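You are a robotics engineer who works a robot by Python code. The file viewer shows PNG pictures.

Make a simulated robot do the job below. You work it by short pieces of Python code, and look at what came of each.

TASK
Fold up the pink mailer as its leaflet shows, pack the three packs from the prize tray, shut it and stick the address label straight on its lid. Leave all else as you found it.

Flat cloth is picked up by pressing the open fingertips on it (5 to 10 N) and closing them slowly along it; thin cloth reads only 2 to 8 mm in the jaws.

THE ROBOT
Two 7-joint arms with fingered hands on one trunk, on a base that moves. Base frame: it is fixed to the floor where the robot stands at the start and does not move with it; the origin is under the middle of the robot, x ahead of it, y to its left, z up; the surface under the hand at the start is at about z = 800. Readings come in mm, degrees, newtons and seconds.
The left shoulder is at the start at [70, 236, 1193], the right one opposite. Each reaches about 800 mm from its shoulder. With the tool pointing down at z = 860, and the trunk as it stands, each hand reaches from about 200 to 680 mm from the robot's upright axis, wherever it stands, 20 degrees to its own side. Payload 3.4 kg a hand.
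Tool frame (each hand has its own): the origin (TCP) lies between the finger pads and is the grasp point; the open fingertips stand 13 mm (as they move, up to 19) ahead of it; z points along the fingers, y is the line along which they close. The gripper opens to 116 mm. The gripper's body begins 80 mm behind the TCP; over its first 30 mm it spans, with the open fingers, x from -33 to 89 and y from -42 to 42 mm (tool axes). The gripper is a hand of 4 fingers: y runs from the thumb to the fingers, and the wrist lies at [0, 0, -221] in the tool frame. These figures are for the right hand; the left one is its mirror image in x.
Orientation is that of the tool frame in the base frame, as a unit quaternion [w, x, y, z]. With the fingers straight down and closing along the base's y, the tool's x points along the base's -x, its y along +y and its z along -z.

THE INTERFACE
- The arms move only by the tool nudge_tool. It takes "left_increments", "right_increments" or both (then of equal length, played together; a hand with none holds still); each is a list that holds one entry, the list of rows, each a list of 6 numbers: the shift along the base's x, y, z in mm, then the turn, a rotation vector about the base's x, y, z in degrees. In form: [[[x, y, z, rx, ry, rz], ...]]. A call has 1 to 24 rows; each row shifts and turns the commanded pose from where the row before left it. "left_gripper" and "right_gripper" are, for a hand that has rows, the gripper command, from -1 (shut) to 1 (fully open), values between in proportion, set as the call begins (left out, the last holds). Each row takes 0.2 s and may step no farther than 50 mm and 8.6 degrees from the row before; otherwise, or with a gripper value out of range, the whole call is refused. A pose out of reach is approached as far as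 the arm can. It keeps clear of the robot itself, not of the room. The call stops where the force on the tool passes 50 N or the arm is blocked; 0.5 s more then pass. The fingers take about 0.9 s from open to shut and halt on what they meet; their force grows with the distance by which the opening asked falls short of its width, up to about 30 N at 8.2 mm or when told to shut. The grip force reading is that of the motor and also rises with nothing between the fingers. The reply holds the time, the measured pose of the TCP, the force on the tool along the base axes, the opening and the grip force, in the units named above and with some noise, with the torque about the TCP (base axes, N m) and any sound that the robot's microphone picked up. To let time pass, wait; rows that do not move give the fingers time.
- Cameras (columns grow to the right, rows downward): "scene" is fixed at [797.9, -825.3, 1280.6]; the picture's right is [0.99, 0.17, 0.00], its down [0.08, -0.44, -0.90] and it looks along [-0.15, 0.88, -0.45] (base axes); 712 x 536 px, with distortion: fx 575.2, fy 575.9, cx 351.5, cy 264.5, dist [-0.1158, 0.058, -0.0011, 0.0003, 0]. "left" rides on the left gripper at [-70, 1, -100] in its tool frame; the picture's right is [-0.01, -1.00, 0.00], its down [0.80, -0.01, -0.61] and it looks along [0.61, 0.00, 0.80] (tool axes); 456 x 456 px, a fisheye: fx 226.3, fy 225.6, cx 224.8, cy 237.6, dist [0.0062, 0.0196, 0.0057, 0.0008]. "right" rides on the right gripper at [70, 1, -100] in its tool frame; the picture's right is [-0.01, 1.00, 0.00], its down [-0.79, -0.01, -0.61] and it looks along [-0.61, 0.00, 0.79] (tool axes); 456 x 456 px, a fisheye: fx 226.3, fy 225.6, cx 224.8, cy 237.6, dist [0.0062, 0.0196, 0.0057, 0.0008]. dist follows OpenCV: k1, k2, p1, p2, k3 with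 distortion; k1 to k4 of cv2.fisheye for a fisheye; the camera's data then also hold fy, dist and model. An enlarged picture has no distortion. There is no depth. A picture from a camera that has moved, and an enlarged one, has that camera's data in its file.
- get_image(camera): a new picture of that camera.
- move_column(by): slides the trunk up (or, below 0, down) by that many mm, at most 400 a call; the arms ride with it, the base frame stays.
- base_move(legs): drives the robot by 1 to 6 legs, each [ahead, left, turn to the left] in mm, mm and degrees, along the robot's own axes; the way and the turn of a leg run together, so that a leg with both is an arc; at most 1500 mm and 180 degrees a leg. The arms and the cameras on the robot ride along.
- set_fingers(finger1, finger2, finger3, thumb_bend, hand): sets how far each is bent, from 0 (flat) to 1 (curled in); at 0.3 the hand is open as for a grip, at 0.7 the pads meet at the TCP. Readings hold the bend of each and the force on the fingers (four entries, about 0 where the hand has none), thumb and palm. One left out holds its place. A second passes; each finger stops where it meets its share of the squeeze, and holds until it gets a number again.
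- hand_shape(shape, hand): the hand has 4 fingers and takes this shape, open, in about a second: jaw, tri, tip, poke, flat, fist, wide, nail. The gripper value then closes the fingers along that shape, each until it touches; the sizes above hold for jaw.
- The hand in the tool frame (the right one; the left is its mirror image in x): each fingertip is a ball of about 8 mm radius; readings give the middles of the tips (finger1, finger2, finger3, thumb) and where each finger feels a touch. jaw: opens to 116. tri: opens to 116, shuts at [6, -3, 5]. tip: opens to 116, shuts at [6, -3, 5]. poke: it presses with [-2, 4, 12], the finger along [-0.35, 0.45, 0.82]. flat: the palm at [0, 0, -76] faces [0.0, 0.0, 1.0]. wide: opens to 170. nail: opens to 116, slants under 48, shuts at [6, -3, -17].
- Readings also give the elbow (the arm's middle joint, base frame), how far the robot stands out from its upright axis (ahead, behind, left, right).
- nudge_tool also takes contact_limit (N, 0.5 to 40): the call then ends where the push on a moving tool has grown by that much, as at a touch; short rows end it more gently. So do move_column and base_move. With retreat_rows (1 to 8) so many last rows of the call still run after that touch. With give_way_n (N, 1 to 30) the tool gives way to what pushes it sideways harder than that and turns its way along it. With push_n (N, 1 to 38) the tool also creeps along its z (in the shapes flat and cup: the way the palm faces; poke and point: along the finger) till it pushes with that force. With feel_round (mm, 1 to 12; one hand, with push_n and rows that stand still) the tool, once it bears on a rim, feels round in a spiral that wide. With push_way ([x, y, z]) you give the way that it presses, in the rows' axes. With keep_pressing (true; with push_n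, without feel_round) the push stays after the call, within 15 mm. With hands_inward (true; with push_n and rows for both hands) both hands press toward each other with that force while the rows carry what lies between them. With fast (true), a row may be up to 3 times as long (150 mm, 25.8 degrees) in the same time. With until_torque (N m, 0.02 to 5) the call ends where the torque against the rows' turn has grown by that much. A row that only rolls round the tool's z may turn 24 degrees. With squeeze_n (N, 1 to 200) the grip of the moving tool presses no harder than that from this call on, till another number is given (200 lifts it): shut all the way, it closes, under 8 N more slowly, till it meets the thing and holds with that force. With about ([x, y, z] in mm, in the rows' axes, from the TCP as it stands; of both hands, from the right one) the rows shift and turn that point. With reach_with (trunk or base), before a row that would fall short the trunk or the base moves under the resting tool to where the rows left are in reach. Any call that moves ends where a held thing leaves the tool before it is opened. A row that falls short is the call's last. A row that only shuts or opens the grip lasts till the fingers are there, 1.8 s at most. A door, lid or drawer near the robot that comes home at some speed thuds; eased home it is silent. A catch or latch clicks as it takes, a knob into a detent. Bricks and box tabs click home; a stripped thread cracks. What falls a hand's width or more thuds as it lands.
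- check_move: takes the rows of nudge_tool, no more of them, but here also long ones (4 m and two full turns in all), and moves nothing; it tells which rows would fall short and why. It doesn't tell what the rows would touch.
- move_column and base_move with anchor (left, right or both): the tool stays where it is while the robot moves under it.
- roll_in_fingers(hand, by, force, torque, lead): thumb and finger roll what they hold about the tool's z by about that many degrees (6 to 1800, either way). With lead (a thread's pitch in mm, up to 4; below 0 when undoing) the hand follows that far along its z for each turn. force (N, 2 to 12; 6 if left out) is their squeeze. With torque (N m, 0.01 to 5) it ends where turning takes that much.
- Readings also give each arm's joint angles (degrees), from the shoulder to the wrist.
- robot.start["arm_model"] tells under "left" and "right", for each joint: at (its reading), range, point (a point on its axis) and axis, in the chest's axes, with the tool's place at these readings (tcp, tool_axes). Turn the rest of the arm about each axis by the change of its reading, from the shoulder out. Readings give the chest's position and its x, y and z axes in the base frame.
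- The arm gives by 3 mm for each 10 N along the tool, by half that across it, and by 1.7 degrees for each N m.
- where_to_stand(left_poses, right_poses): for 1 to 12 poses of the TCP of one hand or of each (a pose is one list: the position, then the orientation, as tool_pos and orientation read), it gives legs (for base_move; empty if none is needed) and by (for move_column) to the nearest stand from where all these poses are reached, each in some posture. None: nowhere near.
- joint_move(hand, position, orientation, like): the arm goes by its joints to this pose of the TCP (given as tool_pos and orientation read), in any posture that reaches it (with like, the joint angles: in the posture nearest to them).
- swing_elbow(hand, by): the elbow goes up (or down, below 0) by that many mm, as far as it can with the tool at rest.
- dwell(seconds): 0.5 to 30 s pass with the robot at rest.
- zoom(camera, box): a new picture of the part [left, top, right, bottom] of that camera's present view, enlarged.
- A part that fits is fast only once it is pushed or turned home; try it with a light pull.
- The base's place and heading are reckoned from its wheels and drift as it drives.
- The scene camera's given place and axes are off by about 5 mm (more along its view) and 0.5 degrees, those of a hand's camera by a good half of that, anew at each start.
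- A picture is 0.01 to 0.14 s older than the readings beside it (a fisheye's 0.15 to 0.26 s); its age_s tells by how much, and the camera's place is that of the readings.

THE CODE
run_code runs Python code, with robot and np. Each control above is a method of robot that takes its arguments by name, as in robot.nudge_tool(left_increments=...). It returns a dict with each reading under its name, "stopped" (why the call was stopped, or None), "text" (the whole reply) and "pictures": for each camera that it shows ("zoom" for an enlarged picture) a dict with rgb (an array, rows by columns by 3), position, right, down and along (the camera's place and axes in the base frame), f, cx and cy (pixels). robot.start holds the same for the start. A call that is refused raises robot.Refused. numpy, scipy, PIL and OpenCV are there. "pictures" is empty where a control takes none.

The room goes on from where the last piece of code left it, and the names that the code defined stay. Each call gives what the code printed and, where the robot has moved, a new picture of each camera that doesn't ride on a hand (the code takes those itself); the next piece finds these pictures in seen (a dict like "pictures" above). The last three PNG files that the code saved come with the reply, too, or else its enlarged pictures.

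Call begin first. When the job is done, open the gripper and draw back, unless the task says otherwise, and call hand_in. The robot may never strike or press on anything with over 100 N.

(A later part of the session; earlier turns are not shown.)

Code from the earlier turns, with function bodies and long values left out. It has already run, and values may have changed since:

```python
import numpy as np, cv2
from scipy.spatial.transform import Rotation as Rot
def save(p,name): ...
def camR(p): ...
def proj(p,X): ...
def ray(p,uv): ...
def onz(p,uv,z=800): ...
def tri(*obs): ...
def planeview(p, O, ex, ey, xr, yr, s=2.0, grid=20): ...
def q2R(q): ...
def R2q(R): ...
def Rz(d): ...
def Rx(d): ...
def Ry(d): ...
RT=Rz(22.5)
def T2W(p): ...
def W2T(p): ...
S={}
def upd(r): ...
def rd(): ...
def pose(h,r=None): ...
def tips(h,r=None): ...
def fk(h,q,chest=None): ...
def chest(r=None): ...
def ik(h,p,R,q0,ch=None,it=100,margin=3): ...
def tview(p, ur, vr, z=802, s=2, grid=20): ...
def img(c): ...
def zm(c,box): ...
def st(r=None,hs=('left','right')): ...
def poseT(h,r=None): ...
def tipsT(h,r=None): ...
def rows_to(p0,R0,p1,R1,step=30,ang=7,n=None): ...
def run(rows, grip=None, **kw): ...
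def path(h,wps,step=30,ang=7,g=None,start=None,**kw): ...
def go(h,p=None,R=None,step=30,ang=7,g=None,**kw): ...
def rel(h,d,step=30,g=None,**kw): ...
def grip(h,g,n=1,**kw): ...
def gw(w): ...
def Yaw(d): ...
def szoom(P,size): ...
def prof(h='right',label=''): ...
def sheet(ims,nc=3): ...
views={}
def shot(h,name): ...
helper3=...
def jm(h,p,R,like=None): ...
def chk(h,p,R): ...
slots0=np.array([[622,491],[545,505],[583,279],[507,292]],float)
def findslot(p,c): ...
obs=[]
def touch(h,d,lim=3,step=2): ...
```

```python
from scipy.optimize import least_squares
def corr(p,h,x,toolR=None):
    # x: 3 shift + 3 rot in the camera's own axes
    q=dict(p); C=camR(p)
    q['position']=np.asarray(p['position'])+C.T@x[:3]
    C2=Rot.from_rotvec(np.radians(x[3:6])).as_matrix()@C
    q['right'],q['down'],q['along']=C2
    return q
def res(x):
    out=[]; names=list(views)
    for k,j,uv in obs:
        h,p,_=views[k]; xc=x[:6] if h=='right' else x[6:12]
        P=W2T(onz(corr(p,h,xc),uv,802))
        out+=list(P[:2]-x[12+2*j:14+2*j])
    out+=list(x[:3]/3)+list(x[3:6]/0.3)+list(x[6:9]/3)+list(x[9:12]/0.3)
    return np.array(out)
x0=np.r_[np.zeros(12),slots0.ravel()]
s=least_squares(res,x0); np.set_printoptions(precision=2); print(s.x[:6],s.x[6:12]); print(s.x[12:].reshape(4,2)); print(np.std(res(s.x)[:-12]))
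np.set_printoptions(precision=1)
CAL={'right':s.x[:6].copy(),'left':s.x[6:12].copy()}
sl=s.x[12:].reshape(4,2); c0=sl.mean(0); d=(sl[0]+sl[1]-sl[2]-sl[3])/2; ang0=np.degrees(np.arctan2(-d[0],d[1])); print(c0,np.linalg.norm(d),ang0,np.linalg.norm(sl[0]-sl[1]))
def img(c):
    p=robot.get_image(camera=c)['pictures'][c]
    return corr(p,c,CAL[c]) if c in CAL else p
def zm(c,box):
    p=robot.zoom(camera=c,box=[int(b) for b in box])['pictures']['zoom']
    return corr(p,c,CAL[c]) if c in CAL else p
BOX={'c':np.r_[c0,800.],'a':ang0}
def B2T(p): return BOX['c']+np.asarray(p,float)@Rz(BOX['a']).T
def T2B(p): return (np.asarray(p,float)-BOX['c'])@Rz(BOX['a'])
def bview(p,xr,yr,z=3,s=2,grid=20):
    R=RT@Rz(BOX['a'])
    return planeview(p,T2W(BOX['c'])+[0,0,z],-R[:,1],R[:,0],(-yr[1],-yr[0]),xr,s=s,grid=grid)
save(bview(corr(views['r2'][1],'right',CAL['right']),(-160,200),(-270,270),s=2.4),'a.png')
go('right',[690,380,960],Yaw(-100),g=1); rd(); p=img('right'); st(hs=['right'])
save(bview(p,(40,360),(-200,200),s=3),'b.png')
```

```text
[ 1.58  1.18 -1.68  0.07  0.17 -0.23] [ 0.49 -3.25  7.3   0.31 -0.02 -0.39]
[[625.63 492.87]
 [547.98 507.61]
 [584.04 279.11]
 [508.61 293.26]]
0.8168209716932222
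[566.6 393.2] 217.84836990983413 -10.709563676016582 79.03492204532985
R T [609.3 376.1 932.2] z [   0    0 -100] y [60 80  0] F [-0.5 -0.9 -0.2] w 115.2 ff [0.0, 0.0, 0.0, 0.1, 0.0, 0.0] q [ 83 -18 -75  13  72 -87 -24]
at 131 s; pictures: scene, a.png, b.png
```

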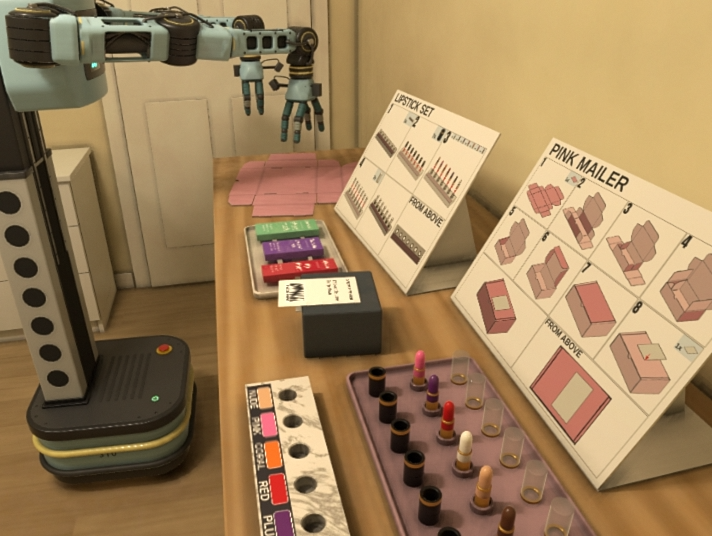

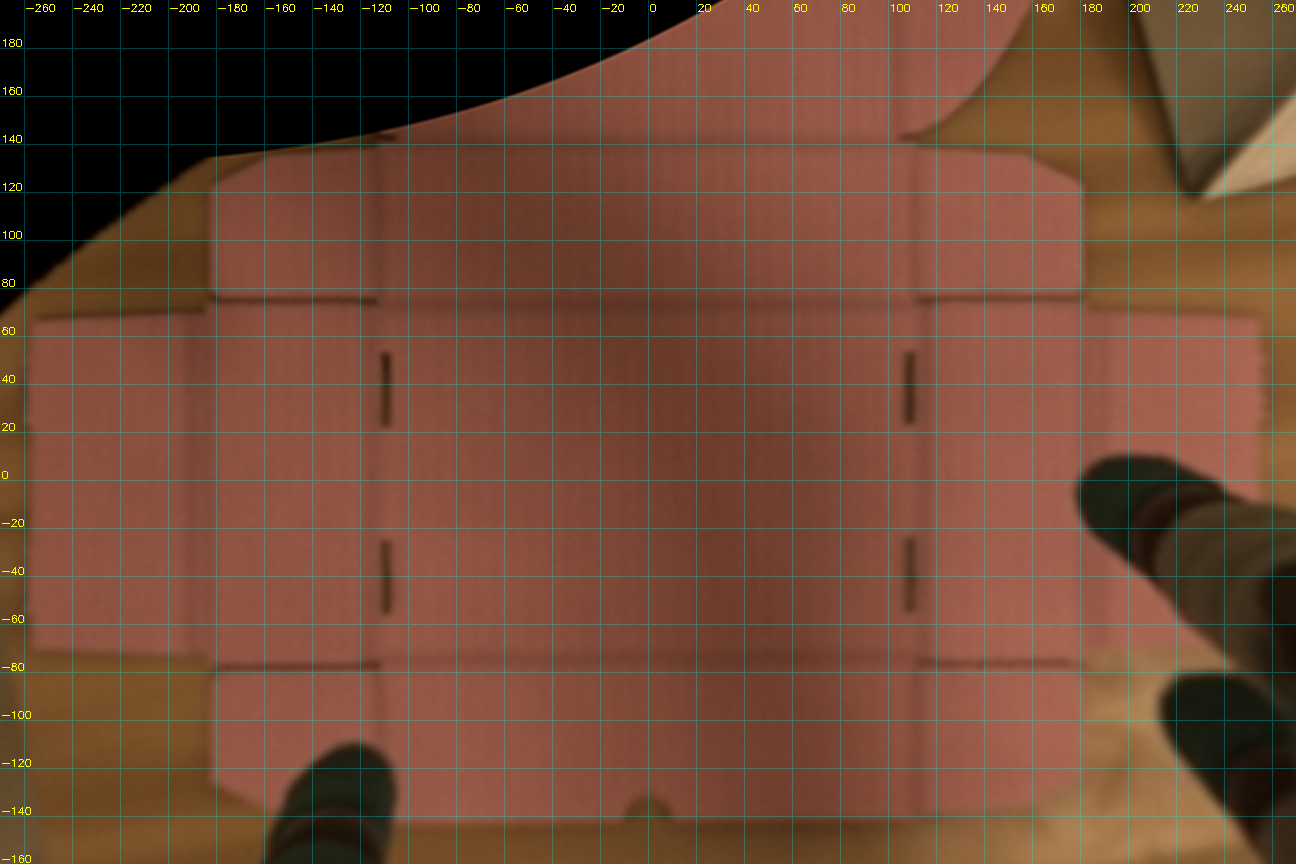

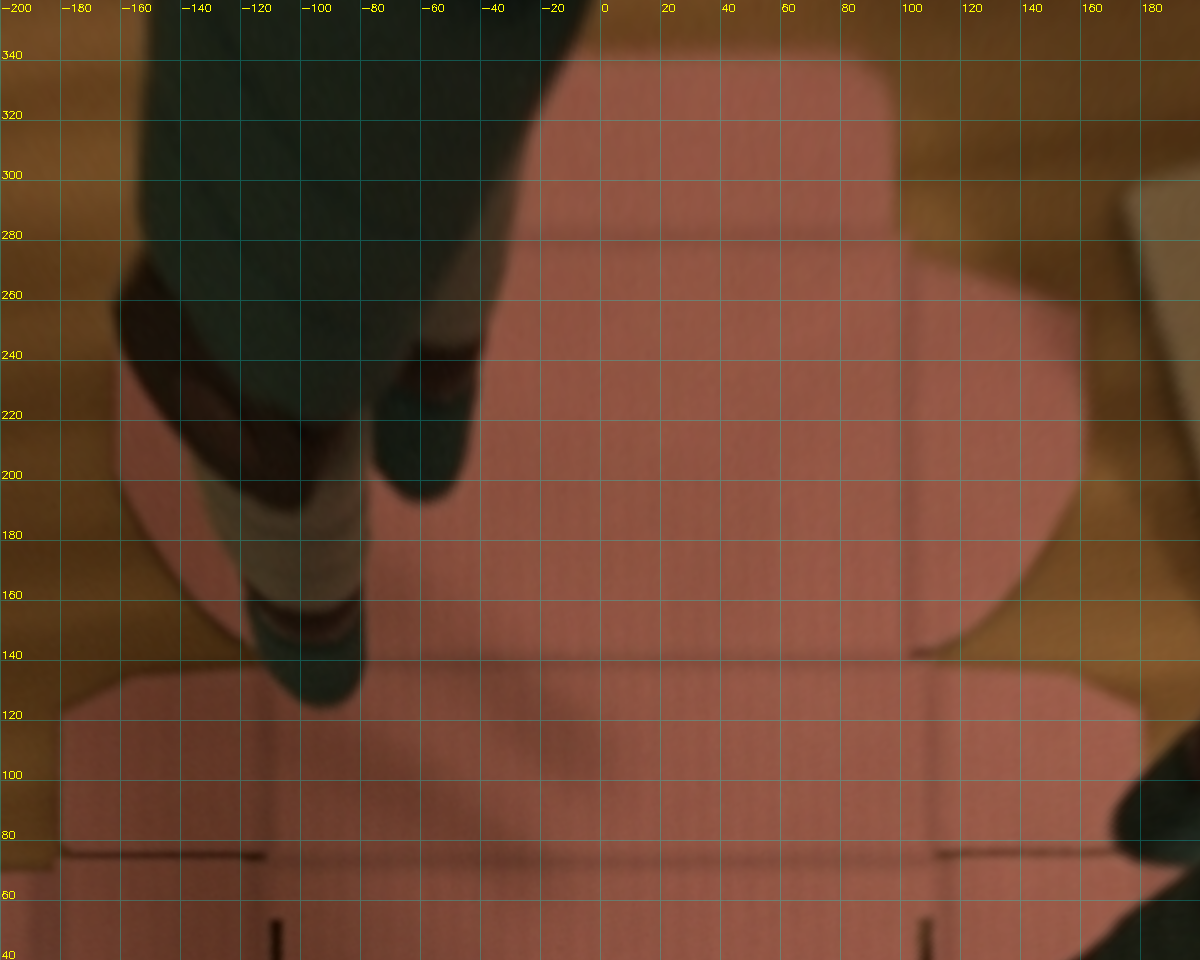

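```python
def go(h,p=None,R=None,step=30,ang=7,g=None,**kw):
    r=path(h,[(p,R)],step,ang,g,**kw)
    p1,R1=poseT(h)
    e=0 if p is None else np.linalg.norm(p1-np.asarray(p)); ea=0 if R is None else np.degrees(Rot.from_matrix(R1@R.T).magnitude())
    if (e>6 or ea>3) and not kw: print('!! off target',h,round(e,1),round(ea,1),p1)
    return r
go('right',[420,300,960],Yaw(0))
go('right',[250,300,900],Yaw(0)); rd(); st()
p=img('right'); save(p,'a.png')
save(zm('right',[100,60,360,320]),'b.png')
```

```text
L T [501.4 622.8 951. ] z [   0    0 -100] y [  0 100   0] F [ 0.7 -0.4 -0.2] w 39.1 ff [0.0, 0.0, 0.0, 0.1, 0.0, 0.1] q [ 81  56 -83 102 -95  91 -42]
R T [249.3 299.6 902.8] z [   0    0 -100] y [  0 100   0] F [0.4 0.9 0.5] w 115.2 ff [0.0, 0.0, 0.1, 0.1, 0.0, 0.0] q [  61   37  -84  143   66 -100    9]
at 136 s; pictures: scene, a.png, b.png
```

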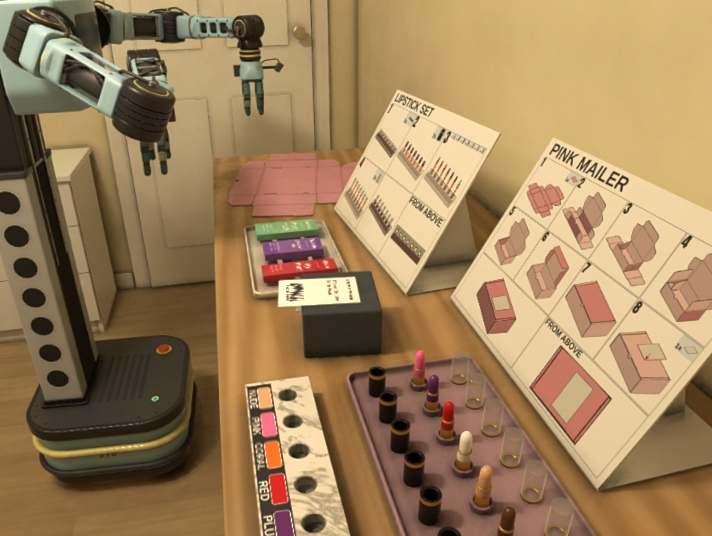

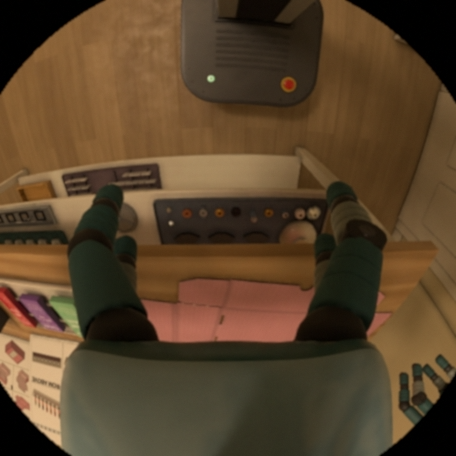

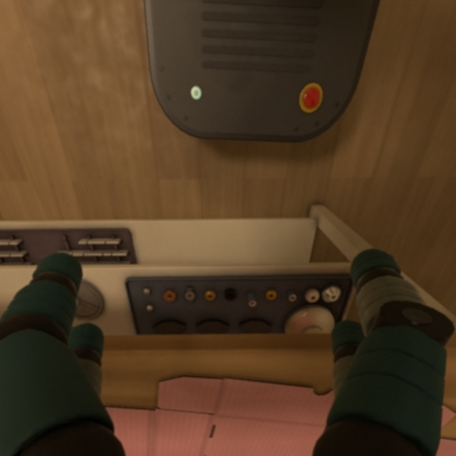

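```python
print(W2T(onz(p,(300,150),0)), W2T(onz(p,(250,104),150)))
go('right',[360,200,980],Yaw(0))
r=upd(robot.base_move(legs=[[70,0,2.5]])); print(r['stopped'],r['robot x, y, heading'],W2T(chest()[0])); st()
go('right',[440,150,980],Yaw(90),g=1); st(hs=['right'])
go('left',[566,393,900],Yaw(90+ang0),g=gw(90)); rd(); st(hs=['left'])
pL=img('left')
def findbox(p,z=802):
    P=[];Q=[]
    for x,y in ((39.3,109),(-39.3,109),(39.3,-109),(-39.3,-109)):
        c=B2T([x,y,0]); f=findslot(p,c[:2])
        if f is not None: P.append((x,y)); Q.append(f)
    if len(P)<2: print('slots',len(P)); return None
    P=np.array(P);Q=np.array(Q); Pm=P-P.mean(0); Qm=Q-Q.mean(0)
    a=np.degrees(np.arctan2((Pm[:,0]*Qm[:,1]-Pm[:,1]*Qm[:,0]).sum(),(Pm*Qm).sum()))
    c=Q.mean(0)-Rz(a)[:2,:2]@P.mean(0); print('box',c,round(a,2),len(P)); return c,a
findbox(pL)
save(bview(pL,(-160,200),(-270,270),s=1.6),'a.png')
```

```text
[440.2 646.8   0. ] [231.  392.4 150. ]
None [-71.9, 389.5, 22.5] [  85.3  388.  1194.1]
L T [560.9 639.4 951.3] z [   0    0 -100] y [ -4 100   0] F [-0.2  0.5  0. ] w 39.1 ff [0.0, 0.0, 0.0, 0.0, 0.0, 0.0] q [ 81  56 -83 102 -95  91 -42]
R T [439.4 212.2 982.2] z [   0    0 -100] y [ -4 100   0] F [ 0.6 -0.2  0. ] w 115.2 ff [0.0, 0.1, 0.0, 0.0, 0.0, 0.0] q [  70   56  -67  131   86 -102  -20]
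R T [441.1 150.9 979.8] z [   0    0 -100] y [-100    0    0] F [ 0.   1.1 -0.6] w 115.2 ff [0.0, 0.0, 0.0, 0.0, 0.0, 0.0] q [  67   70  -64  133   87  -98 -120]
L T [563.8 390.7 900. ] z [   0    0 -100] y [-98  19   0] F [-0.2  0.4 -0.1] w 90.7 ff [0.1, 0.1, 0.0, 0.0, 0.1, 0.0] q [  76   14  -84   81 -104   90   56]
box [569.1 392.3] -10.75 4
at 146 s; pictures: scene, a.png
```

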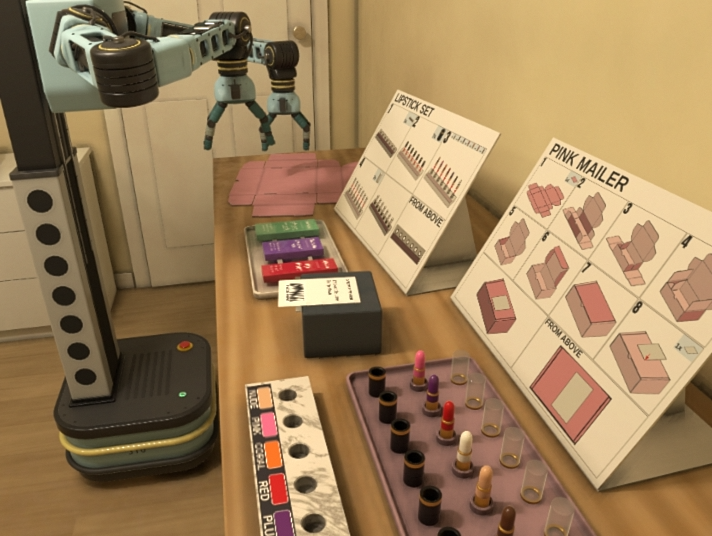

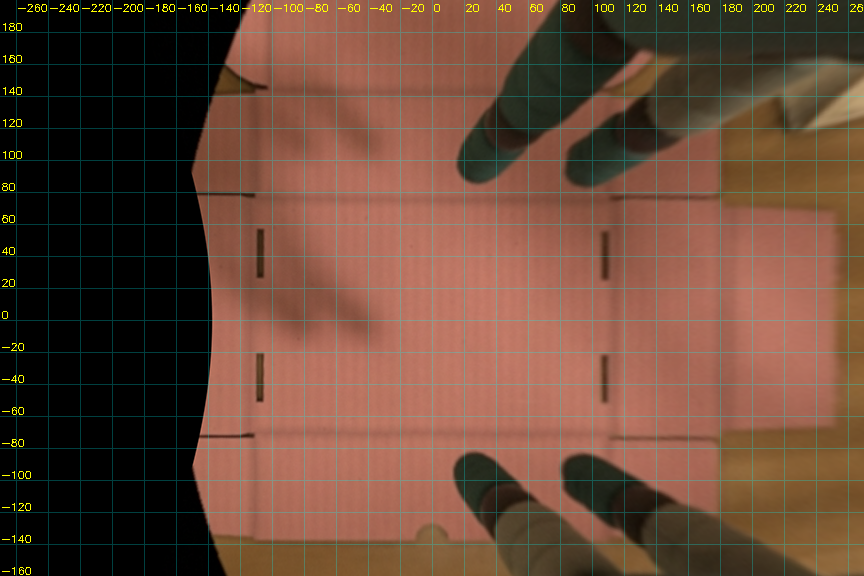

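```python
BOX['c']=np.array([569.1,392.3,800]); BOX['a']=-10.75
go('left',B2T([10,0,28]),Yaw(90+BOX['a']))
touch('left',[0,0,-20],3)
r=run({'left':[[0.]*6]*6},push_n=8); st(hs=['left'])
p0,R0=poseT('left')
rows=rows_to(p0,R0,np.array([555,400,p0[2]]),Rz(10.75)@R0,n=12)
r=run({'left':rows},push_n=8); st(hs=['left'])
rel('left',[0,0,90]); rd(); pL=img('left')
BOX['c']=np.array([545,400,800.]); BOX['a']=0
f=findbox(pL)
save(bview(pL,(-190,200),(-270,270),s=1.6),'a.png')
```

```text
STOP: stopped in row 9 (left hand): the force on the tool changed by as much as was asked; the commanded pose now lies on the row's line, as far along as the tool got
L T [581.2 391.9 814.9] z [   0    0 -100] y [-98  19   0] F [-0.2  1.6  7.7] w 91.0 ff [1.9, 2.0, 2.2, 0.0, 0.8, 0.0] q [  69    9  -89   69 -109   81   50]
  >> None ['left_touch: [[-18.3, 56.8, 11.7], [19.6, 58.2, 12.2], [19.2, -57.9, 11.7], [-17.2, -56.4, 12.3]]']
L T [554.1 400.4 814.8] z [   0    0 -100] y [-100    0    0] F [ 1.9 -0.6  5.5] w 89.8 ff [1.1, 4.4, 0.3, 0.0, 0.3, 0.0] q [  68   14  -88   79 -111   82   66]
  >> None ['left_touch: [[-21.4, 56.3, 11.1], [18.4, 56.5, 11.5], -, -]']
slots 1
at 156 s; pictures: scene, a.png
```

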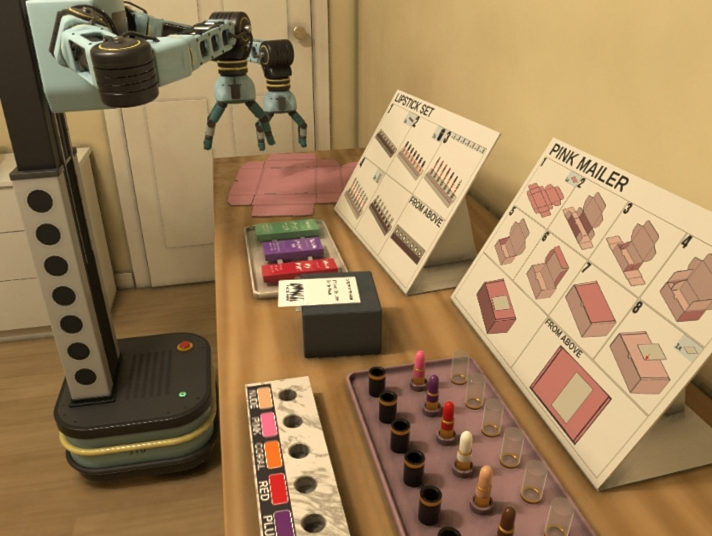

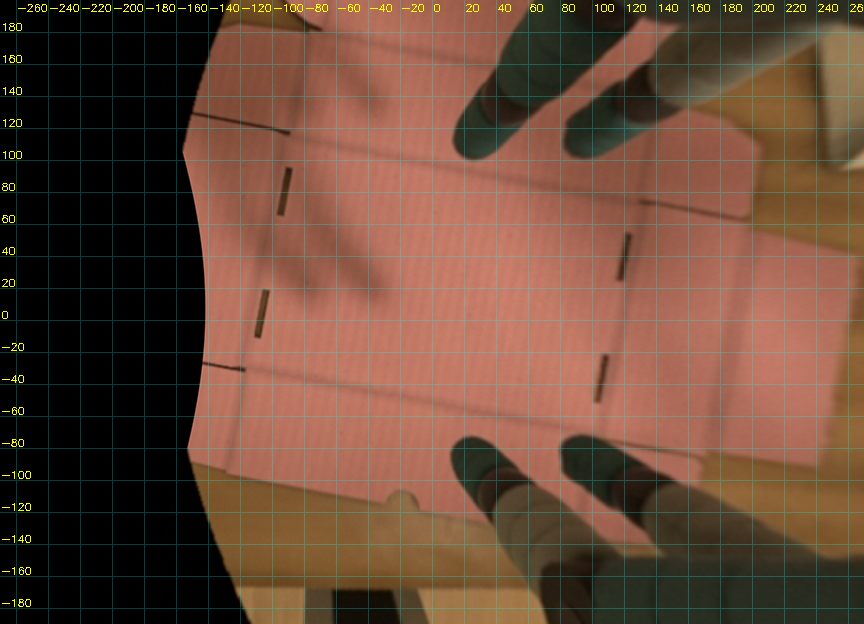

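```python
BOX['c']=np.array([567,394,800]); BOX['a']=-10.6
f=findbox(pL); BOX['c'][:2]=f[0]; BOX['a']=f[1]; BOX['c']=np.r_[f[0],800.]
go('left',B2T([0,0,28]),Yaw(90+BOX['a']),g=1)
touch('left',[0,0,-20],3)
r=run({'left':[[0.]*6]*6},push_n=8); st(hs=['left']); print(r['left_fingertips'])
p0,R0=poseT('left')
for i in range(4):
    r=run({'left':rows_to(np.zeros(3),np.eye(3),np.array([-5.5,1.5,0]),Rz(2.65),n=3)},push_n=8); st(hs=['left']); print(r['left_torque'])
rel('left',[0,0,90]); rd(); pL=img('left')
BOX['c']=np.array([545,400,800.]); BOX['a']=0
f=findbox(pL)
save(bview(pL,(-190,200),(-270,270),s=1.6),'a.png')
```

```text
box [567.6 392.7] -10.67 4
STOP: stopped in row 9 (left hand): the force on the tool changed by as much as was asked; the commanded pose now lies on the row's line, as far along as the tool got
L T [565.4 392.3 814.5] z [   0    0 -100] y [-98  18   0] F [0.9 1.8 7.7] w 115.8 ff [1.1, 1.9, 2.0, 0.1, 2.9, 0.0] q [  68   11  -89   74 -110   81   53]
  >> None ['left_touch: [[-19.7, 66.1, 10.7], [18.8, 65.9, 11.0], [19.8, -67.5, 11.1], [-19.0, -67.3, 10.7]]']
[[-18.8, 65.8, 4.2], [17.8, 65.5, 5.2], [18.3, -66.8, 5.0], [-19.4, -67.2, 4.7]]
L T [560.9 392.2 814.2] z [   0    0 -100] y [-99  15   0] F [ 2.9 -0.6  7.6] w 114.4 ff [2.5, 1.5, 1.7, 0.0, 1.1, 0.0] q [  68   12  -89   76 -110   81   56]
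  >> None ['left_touch: [[-19.7, 65.1, 10.7], [18.8, 65.0, 11.0], [18.8, -66.9, 11.0], [-17.7, -66.4, 11.1]]']
[-0.02, 0.05, -0.07]
L T [554.6 395.  814.4] z [   0    0 -100] y [-99  10   0] F [ 1.4 -0.1  8.9] w 115.3 ff [1.5, 2.6, 2.1, 0.1, 2.8, 0.0] q [  68   13  -89   77 -110   81   60]
  >> None ['left_touch: [[-19.2, 66.1, 11.4], [19.1, 65.5, 11.3], [19.1, -66.6, 10.8], [-18.9, -66.8, 11.3]]']
[0.0, -0.06, -0.1]
L T [551.  396.  814.1] z [   0    0 -100] y [-100    6    0] F [ 3.  -0.1  8.4] w 115.6 ff [3.4, 1.6, 1.4, 0.0, 2.9, 0.0] q [  68   14  -89   79 -111   82   64]
  >> None ['left_touch: [[-19.3, 66.6, 10.9], [18.6, 65.5, 11.0], [18.3, -65.4, 11.6], [-19.1, -66.6, 11.2]]']
[0.06, 0.1, -0.12]
L T [544.5 397.5 814.6] z [   0    0 -100] y [-100    1    0] F [ 3.3 -0.2  7.7] w 114.7 ff [2.8, 3.2, 1.8, 0.1, 1.2, 0.0] q [  67   15  -89   81 -111   82   67]
  >> None ['left_touch: [[-19.3, 65.8, 10.6], [19.2, 66.3, 10.5], [18.5, -66.2, 10.9], [-19.6, -65.4, 10.3]]']
[-0.07, 0.12, -0.12]
slots 1
at 168 s; pictures: scene, a.png
```

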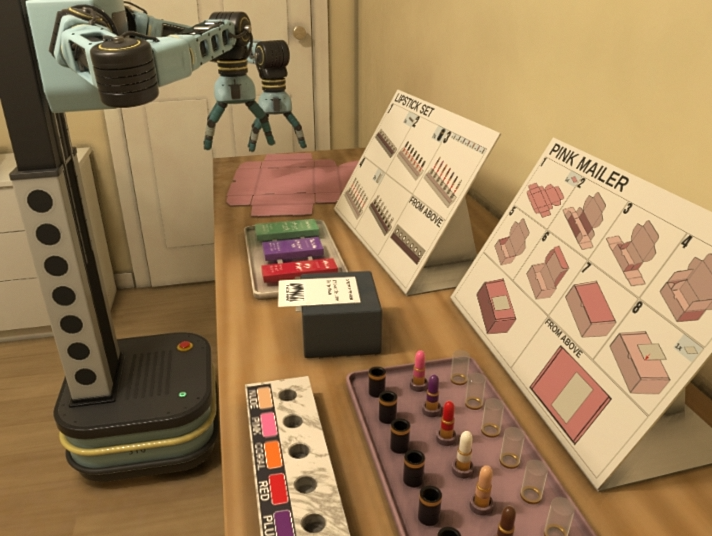

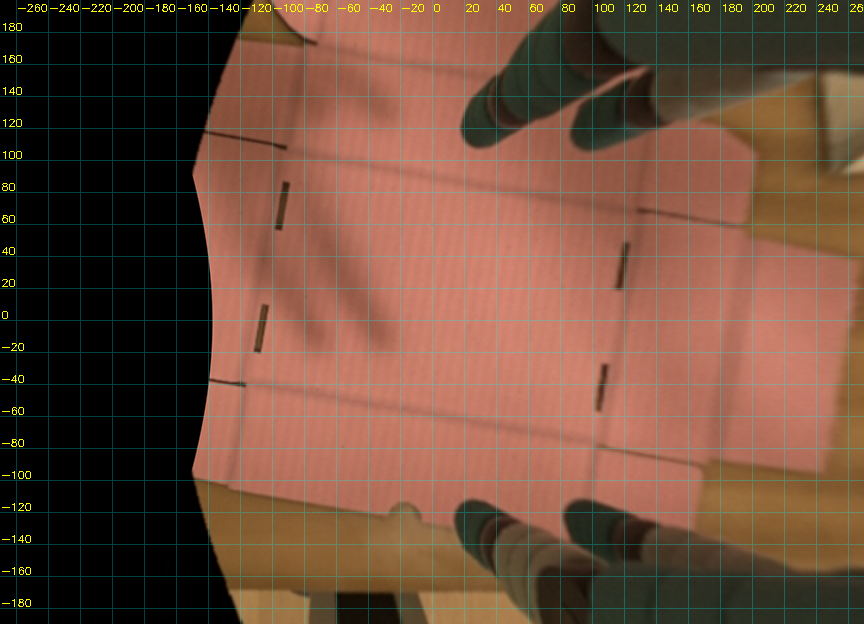

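```python
BOX['c']=np.array([560,393,800.]); BOX['a']=-9.7
def setbox(p):
    f=findbox(p)
    if f is not None: BOX['c']=np.r_[f[0],800.]; BOX['a']=f[1]
setbox(pL)
def RB(R): return Rz(BOX['a'])@R
def tipsB(h): return T2B(tipsT(h))
def poseB(h):
    p,R=poseT(h); return T2B(p),Rz(-BOX['a'])@R
def sb(*hs):
    r=S['r']
    for h in hs or ('left','right'):
        p,R=poseB(h); F=Rz(-BOX['a'])@W2T(r[h+'_ft_force'])
        print(h[0].upper(),'B',p,'z',np.round(R[:,2]*100).astype(int),'F',F,'w',r[h+'_gripper_width'],'ff',r[h+'_finger forces'][:5],'tips',np.round(tipsB(h)).astype(int).tolist())
    ex=[l for l in r['text'].split('\n') if any(k in l.lower() for k in ('sound','click','thud','heard'))]
    if ex: print('  >>',ex)
def at(tipB,R,off):
    # pose in T that puts the tool point off at tipB with the box-frame orientation R
    return B2T(np.asarray(tipB,float)-R@np.asarray(off,float)),RB(R)
def goB(h,tipB,R,off=(0,0,0),**kw):
    p,R_=at(tipB,R,off); return go(h,p,R_,**kw)
def relB(h,d,**kw): return rel(h,Rz(BOX['a'])@np.asarray(d,float),**kw)
def hold(h,N=12,d=25):
    touch(h,[0,0,-d],3); return run({h:[[0.]*6]*6},push_n=N,keep_pressing=True)
goB('left',[40,25,80],Yaw(0),g=gw(110))
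goB('left',[40,25,26],Yaw(0))
hold('left',14); sb('left')
Rr=Ry(-45)@Yaw(90); offN=np.array([0,28,5.])
goB('right',[-165,-60,150],Rr,offN,g=gw(40)); st(hs=['right'])
goB('right',[-163,0,30],Rr,offN); rd(); sb(); st(hs=['right'])
save(szoom(B2T([-100,0,40]),130),'a.png')
save(np.hstack([img('left')['rgb'],img('right')['rgb']]),'b.png')
```

```text
box [560.3 393.5] -9.77 4
STOP: stopped in row 9 (left hand): the force on the tool changed by as much as was asked; the commanded pose now lies on the row's line, as far along as the tool got
L B [38.  24.6 14. ] z [   1    0 -100] F [-0.5  1.8 13.7] w 110.1 ff [3.6, 4.4, 3.8, 0.0, 2.4] tips [[56, 88, 11], [19, 89, 10], [20, -40, 9], [57, -39, 10]]
!! off target right 151.9 32.5 [430.  210.  976.5]
R T [430.  210.  976.5] z [ 23  -2 -97] y [-97   5 -23] F [-0.5  0.3 -0.8] w 38.8 ff [0.0, 0.1, 0.1, 0.0, 0.0, 0.1] q [ 67  60 -67 144  72 -99 -99]
  >> None ['left_touch: [[-18.4, 62.7, 10.7], [19.4, 64.5, 9.0], [19.5, -63.1, 10.9], [-19.1, -63.0, 11.0]]', 'right hand out of reach, approached as far as the arm can: row 3 (row 3: joint 4 at its end (1 is at the shoulder); short by 16.0 mm and 4.0 degrees)']
!! off target right 223.7 30.3 [430.2 227.3 968.6]
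L B [38.  24.8 14.3] z [   1    0 -100] F [-1.3  1.7 13.5] w 110.3 ff [4.2, 4.0, 3.6, 0.1, 2.4] tips [[57, 88, 9], [19, 88, 9], [19, -38, 10], [57, -39, 9]]
R B [ -99.9 -185.8  168.5] z [ 27   1 -96] F [ 0.8 -0.2 -0.5] w 39.2 ff [0.1, 0.0, 0.0, 0.0, 0.1] tips [[-123, -207, 156], [-127, -170, 156], [-74, -164, 170], [-71, -202, 172]]
R T [430.3 227.4 968.5] z [ 26  -3 -96] y [-96   6 -27] F [ 0.7 -0.3 -0.5] w 39.2 ff [0.1, 0.0, 0.0, 0.0, 0.1, 0.0] q [  66   56  -70  144   66 -100  -95]
  >> None ['left_touch: [[-18.7, 64.2, 11.3], [19.7, 62.9, 11.2], [18.8, -62.9, 10.9], [-19.2, -62.8, 11.3]]']
at 179 s; pictures: scene, a.png, b.png
```

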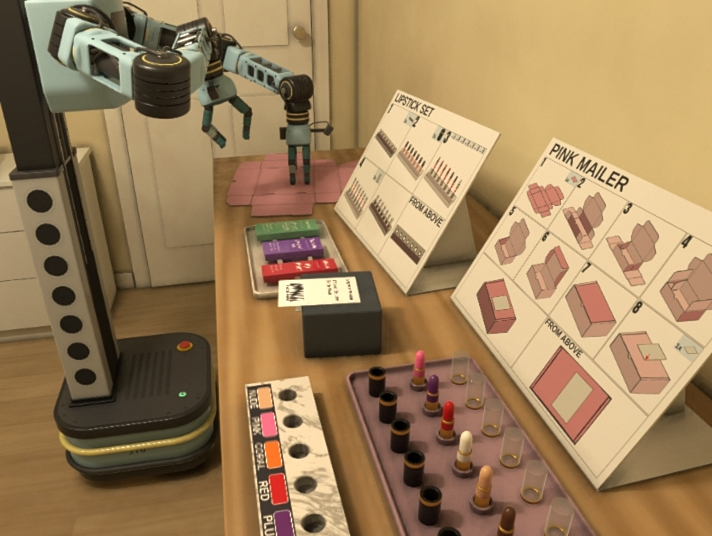

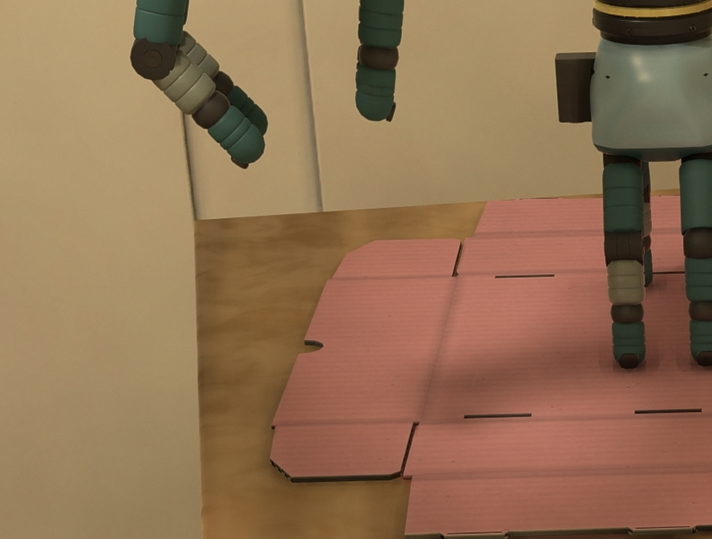

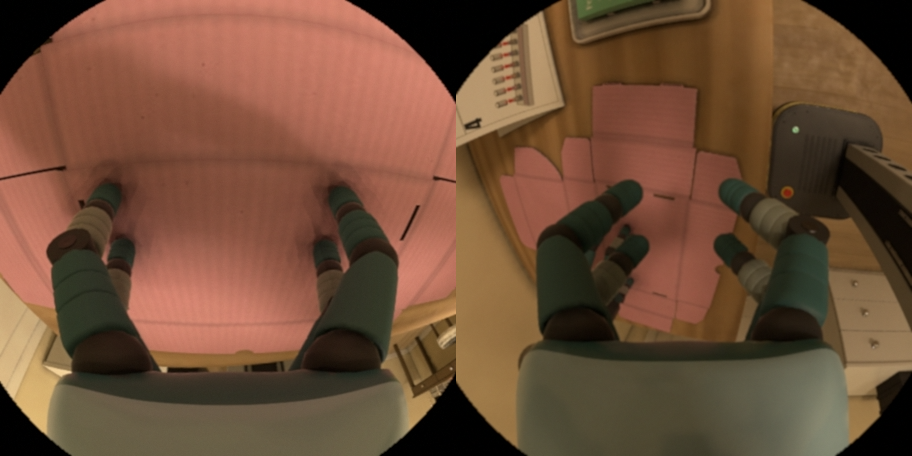

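```python
goB('right',[-150,-30,60],Ry(-15)@Yaw(90),offN); st(hs=['right'])
goB('right',[-161,0,28],Rr,offN); rd(); sb(); st(hs=['right'])
save(szoom(B2T([-100,0,40]),130),'a.png')
save(np.hstack([img('left')['rgb'],img('right')['rgb']]),'b.png')
```

```text
R T [433.1 388.5 873.4] z [ 25  -4 -97] y [-95  16 -26] F [-0.3 -0.8 -0.3] w 39.2 ff [0.1, 0.0, 0.1, 0.0, 0.0, 0.0] q [  60   18  -86  118   47 -102  -76]
  >> None ['left_touch: [[-17.9, 64.1, 11.4], [19.6, 63.8, 10.9], [19.3, -63.4, 11.0], [-19.0, -62.9, 11.4]]']
L B [38.1 24.9 14.4] z [   0    0 -100] F [-0.6 -0.1 13.4] w 110.6 ff [4.1, 4.9, 2.9, 0.0, 2.6] tips [[57, 88, 9], [19, 88, 9], [20, -38, 10], [57, -39, 9]]
R B [-144.7   -1.3   49.8] z [ 71   0 -71] F [0.  0.1 0.5] w 39.5 ff [0.1, 0.1, 0.0, 0.1, 0.1] tips [[-161, -20, 26], [-160, 18, 27], [-121, 17, 66], [-122, -20, 66]]
R T [417.5 416.8 849.8] z [ 70 -12 -71] y [-70  12 -71] F [0.  0.1 0.5] w 39.5 ff [0.1, 0.1, 0.0, 0.1, 0.1, 0.0] q [  59    2 -109  114   16 -112  -59]
  >> None ['left_touch: [[-17.6, 63.5, 10.9], [19.0, 63.7, 10.9], [19.5, -62.5, 11.1], [-18.4, -62.7, 11.3]]']
at 184 s; pictures: scene, a.png, b.png
```

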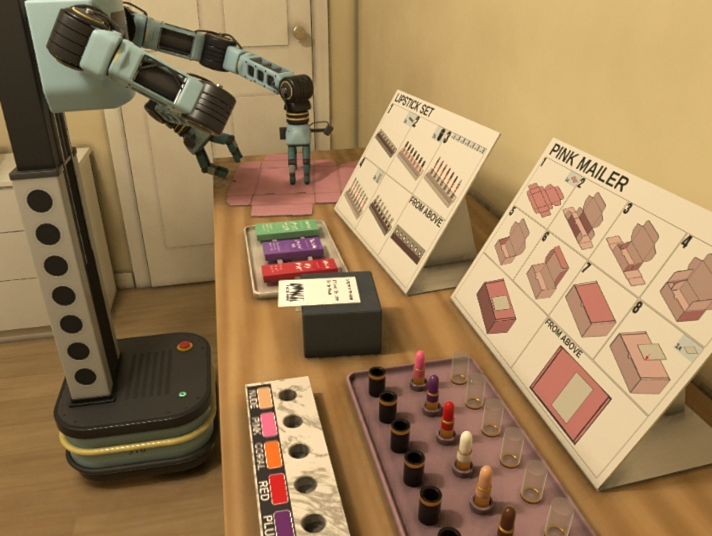

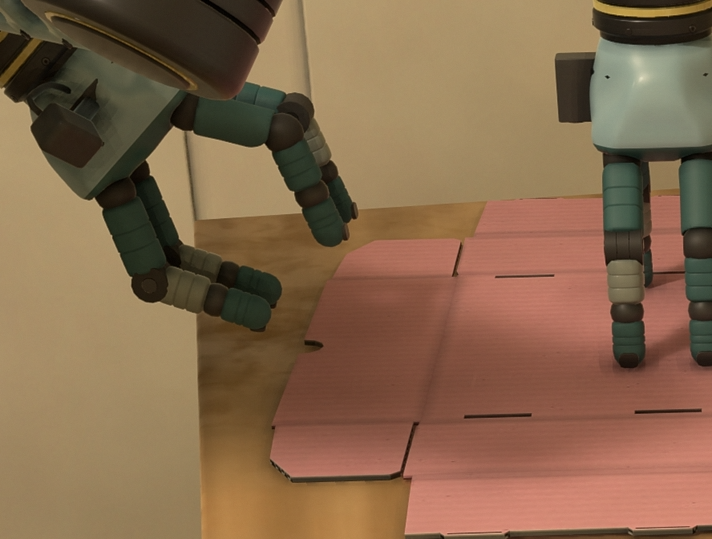

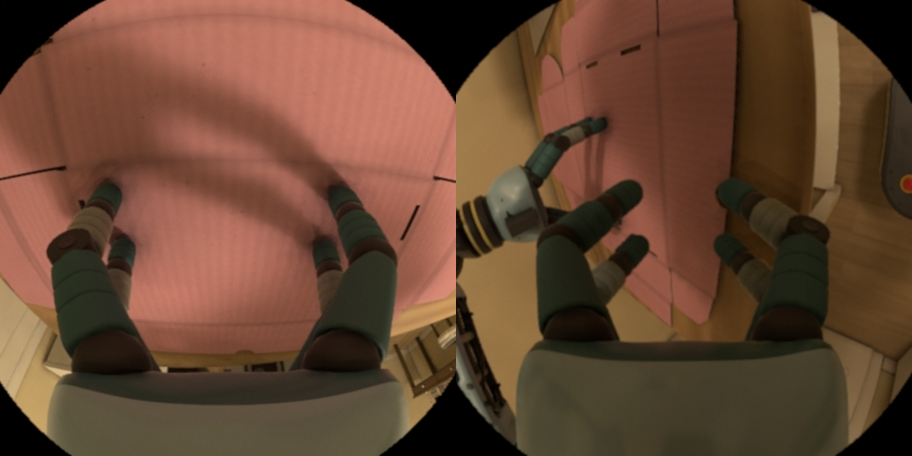

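```python
relB('right',[4,0,-8]); touch('right',[0,0,-16],2,step=1.5)
r=run({'right':[[0.]*6]*5},push_n=3,push_way=[0,0,-1]); sb('right'); print(r.get('right_touch'))
def rowsB(d,n): return rows_to(np.zeros(3),np.eye(3),Rz(BOX['a'])@np.asarray(d,float),np.eye(3),n=n)
for i in range(5):
    r=run({'right':rowsB([3,0,0],2)+[[0.]*6]*2},push_n=3,push_way=[0,0,-1]); sb('right'); print(r.get('right_touch'))
    if abs(W2T(r['right_ft_force'])[0])>7: break
sb('left')
save(szoom(B2T([-130,0,10]),60),'a.png')
save(zm('right',[220,150,340,280]),'b.png')
```

```text
STOP: stopped in row 10 (right hand): the force on the tool changed by as much as was asked; the commanded pose now lies on the row's line, as far along as the tool got
R B [-139.1   -1.5   32.4] z [ 71   0 -71] F [0.1 0.1 2.8] w 40.2 ff [1.0, 1.1, 0.1, 0.1, 0.1] tips [[-156, -20, 10], [-157, 18, 10], [-116, 17, 48], [-117, -21, 48]]
[[17.3, 30.5, 13.6], [-18.6, 30.6, 12.7], None, None]
R B [-136.8   -0.3   31. ] z [ 71   0 -71] F [-1.6  0.4  3.1] w 39.6 ff [1.4, 1.9, 0.0, 0.0, 0.0] tips [[-153, -19, 8], [-153, 19, 7], [-113, 18, 47], [-114, -19, 47]]
[[18.7, 31.6, 13.4], [-18.9, 31.0, 14.3], None, None]
R B [-134.4   -1.8   30.9] z [ 71   0 -71] F [-1.5 -0.6  2.2] w 39.9 ff [1.5, 2.2, 0.0, 0.0, 0.0] tips [[-151, -20, 8], [-150, 17, 7], [-111, 17, 47], [-112, -21, 47]]
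[[19.1, 30.1, 14.5], [-18.4, 31.0, 13.7], None, None]
R B [-131.1   -1.7   33.3] z [ 71   0 -71] F [-2.9  0.3  3. ] w 39.9 ff [0.2, 3.1, 0.1, 0.1, 0.0] tips [[-148, -20, 9], [-148, 17, 9], [-108, 17, 49], [-109, -21, 49]]
[None, [-19.4, 30.1, 13.7], None, None]
R B [-130.4   -1.7   31.8] z [ 70   0 -71] F [-5.1  0.4  3. ] w 40.5 ff [3.4, 2.6, 0.0, 0.1, 0.0] tips [[-147, -20, 8], [-148, 17, 8], [-107, 17, 47], [-108, -21, 48]]
[[18.3, 29.0, 11.5], [-18.9, 29.1, 12.2], None, None]
R B [-129.3   -1.    33.4] z [ 70   0 -71] F [-10.3  -0.7   4.8] w 40.0 ff [1.2, 11.1, 0.1, 0.0, 0.0] tips [[-145, -20, 10], [-147, 18, 9], [-106, 18, 49], [-107, -20, 49]]
[[15.8, 31.2, 13.1], [-18.9, 30.0, 13.2], None, None]
L B [38.5 24.4 14.6] z [   1    0 -100] F [ 1.8 -1.2 14.1] w 110.0 ff [4.4, 3.3, 4.6, 0.1, 1.4] tips [[57, 87, 10], [19, 88, 11], [20, -39, 10], [57, -39, 10]]
at 196 s; pictures: scene, a.png, b.png
```

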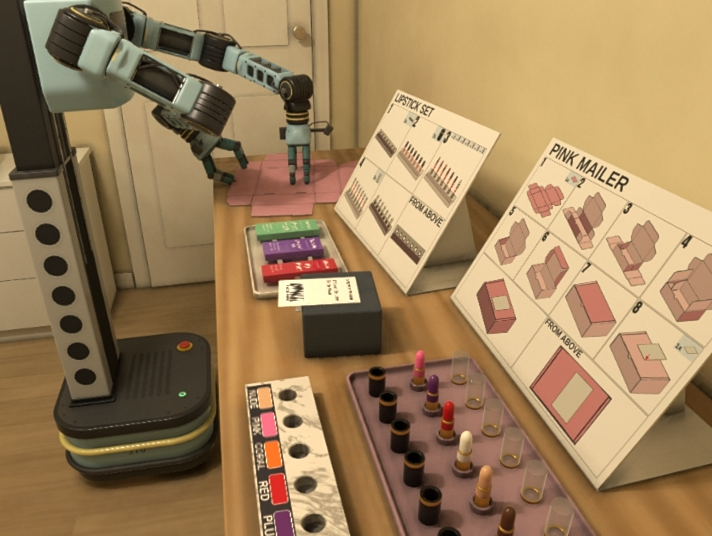

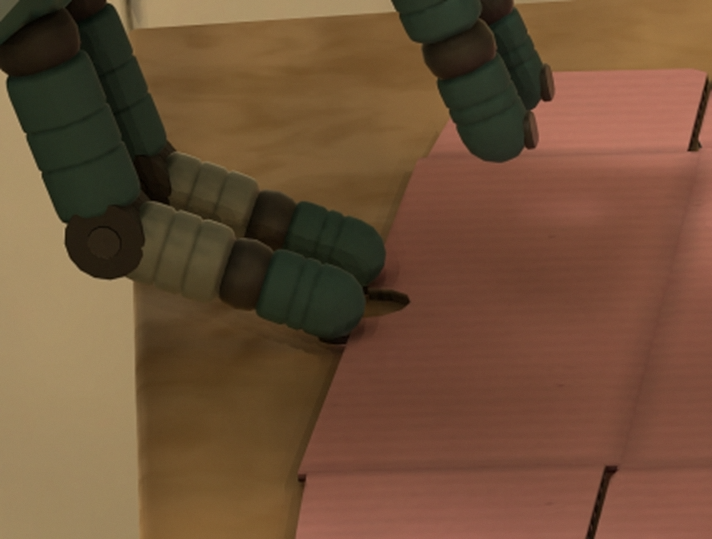

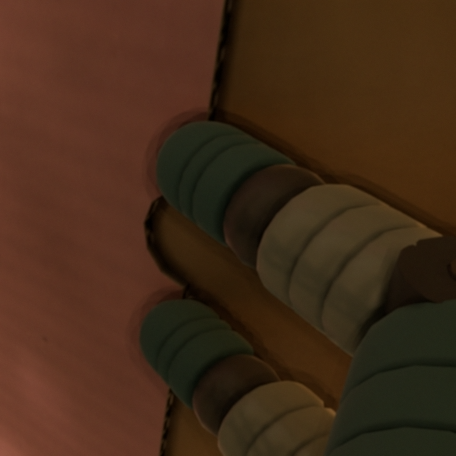

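```python
for d in ([0,0,4],[0.5,0,4],[1,0,4],[1.5,0,4]):
    r=run({'right':rowsB(d,3)+[[0.]*6]*2}); sb('right'); print(r.get('right_touch'))
sb('left')
save(szoom(B2T([-130,0,10]),80),'a.png')
save(zm('right',[180,110,380,310]),'b.png')
```

```text
R B [-126.6   -1.1   34.7] z [ 70   0 -71] F [-8.7 -1.2 -1.4] w 40.3 ff [3.6, 4.2, 0.0, 0.1, 0.0] tips [[-143, -20, 12], [-145, 18, 11], [-103, 18, 50], [-104, -20, 51]]
[[16.3, 30.9, 13.6], [-22.1, 31.3, 12.5], None, None]
R B [-125.4   -2.4   39.6] z [ 70   1 -71] F [-9.  -0.3 -1.3] w 40.0 ff [2.9, 5.4, 0.0, 0.0, 0.0] tips [[-141, -22, 17], [-142, 17, 16], [-102, 17, 55], [-103, -21, 56]]
[[16.1, 29.6, 13.2], [-21.3, 29.7, 13.1], None, None]
R B [-126.1   -2.5   44.5] z [ 70   0 -71] F [-6.  -1.3 -0.7] w 38.8 ff [0.0, 6.8, 0.0, 0.1, 0.0] tips [[-141, -21, 25], [-143, 16, 20], [-103, 16, 60], [-103, -21, 60]]
[None, [-20.6, 31.7, 13.6], None, None]
R B [-124.4   -0.7   45.8] z [ 70   1 -71] F [-7.7 -0.7 -0.6] w 40.2 ff [0.0, 7.8, 0.1, 0.0, 0.0] tips [[-140, -20, 22], [-142, 19, 21], [-101, 18, 61], [-102, -19, 62]]
[None, [-20.5, 32.2, 12.9], None, None]
L B [38.6 25.9 13.8] z [   1    0 -100] F [ 3.3  1.  14.1] w 110.0 ff [2.7, 5.3, 2.9, 0.0, 2.9] tips [[58, 89, 9], [19, 89, 9], [20, -38, 10], [56, -37, 9]]
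at 202 s; pictures: scene, a.png, b.png
```

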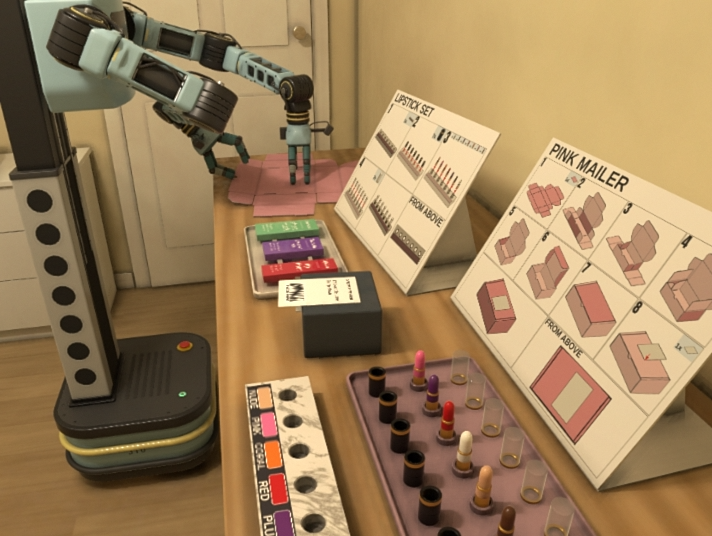

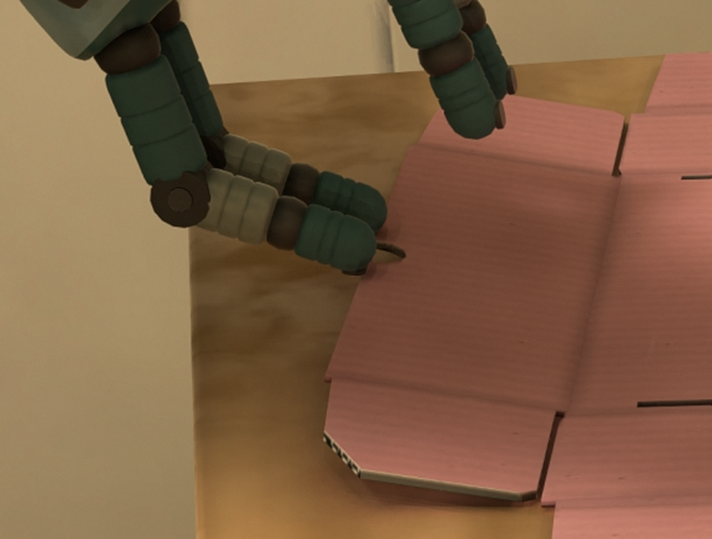

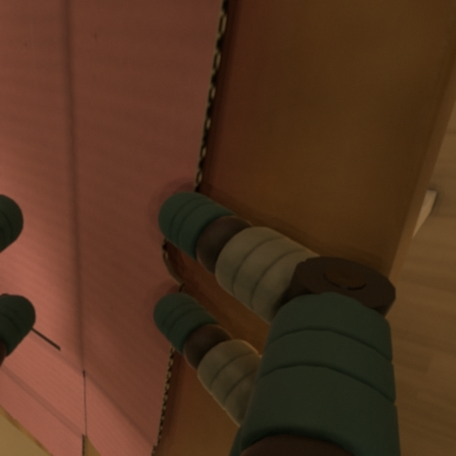

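```python
def arcpt(a,r,c=(-74,1.5)): return np.array([c[0]-r*np.cos(np.radians(a)),0,c[1]+r*np.sin(np.radians(a))])
a=10
for a2 in (18,26,34,42,50):
    r=run({'right':rowsB(arcpt(a2,66)-arcpt(a,66),3)+[[0.]*6]*2}); a=a2; sb('right'); print(a,r.get('right_touch'))
    if abs(W2T(r['right_ft_force'])[0])>12: break
save(szoom(B2T([-110,0,20]),90),'a.png')
relB('right',[-25,0,5],step=5); rd(); sb()
save(szoom(B2T([-110,0,20]),90),'b.png')
save(img('right'),'c.png')
```

```text
R B [-117.9   -2.2   55.3] z [ 71   0 -71] F [-0.7  0.7  0.3] w 39.7 ff [0.1, 0.0, 0.0, 0.1, 0.0] tips [[-133, -21, 31], [-135, 17, 33], [-95, 17, 71], [-95, -21, 71]]
18 None
R B [-115.8   -2.    63.9] z [ 71   0 -71] F [ 0.1  0.2 -0.5] w 39.7 ff [0.0, 0.0, 0.0, 0.0, 0.0] tips [[-131, -21, 40], [-133, 17, 42], [-92, 17, 80], [-93, -21, 80]]
26 None
R B [-110.5   -1.7   71.9] z [ 71   0 -71] F [ 0.1  0.2 -0.3] w 39.7 ff [0.0, 0.0, 0.0, 0.0, 0.0] tips [[-126, -21, 48], [-128, 17, 50], [-87, 17, 88], [-88, -21, 88]]
34 None
R B [-105.    -2.5   78.8] z [ 71   0 -71] F [-0.4 -0.3  0.2] w 39.7 ff [0.1, 0.1, 0.0, 0.0, 0.0] tips [[-120, -21, 55], [-122, 16, 56], [-82, 16, 95], [-82, -21, 95]]
42 None
R B [-98.2  -2.4  86.2] z [ 71   0 -71] F [-0.3  0.6 -0.6] w 39.7 ff [0.0, 0.0, 0.0, 0.0, 0.0] tips [[-114, -21, 62], [-115, 16, 64], [-75, 16, 102], [-76, -21, 102]]
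50 None
L B [38.7 25.6 13.8] z [   1    0 -100] F [ 0.1 -0.5 13.7] w 109.8 ff [3.2, 4.2, 2.7, 0.0, 2.7] tips [[58, 89, 8], [19, 88, 9], [20, -37, 9], [57, -38, 8]]
R B [-124.5   -1.3   90.9] z [ 71   0 -71] F [ 0.6  0.2 -0.1] w 39.7 ff [0.1, 0.0, 0.0, 0.0, 0.0] tips [[-140, -20, 67], [-141, 17, 69], [-101, 17, 107], [-102, -20, 107]]
at 210 s; pictures: scene, a.png, b.png, c.png
```

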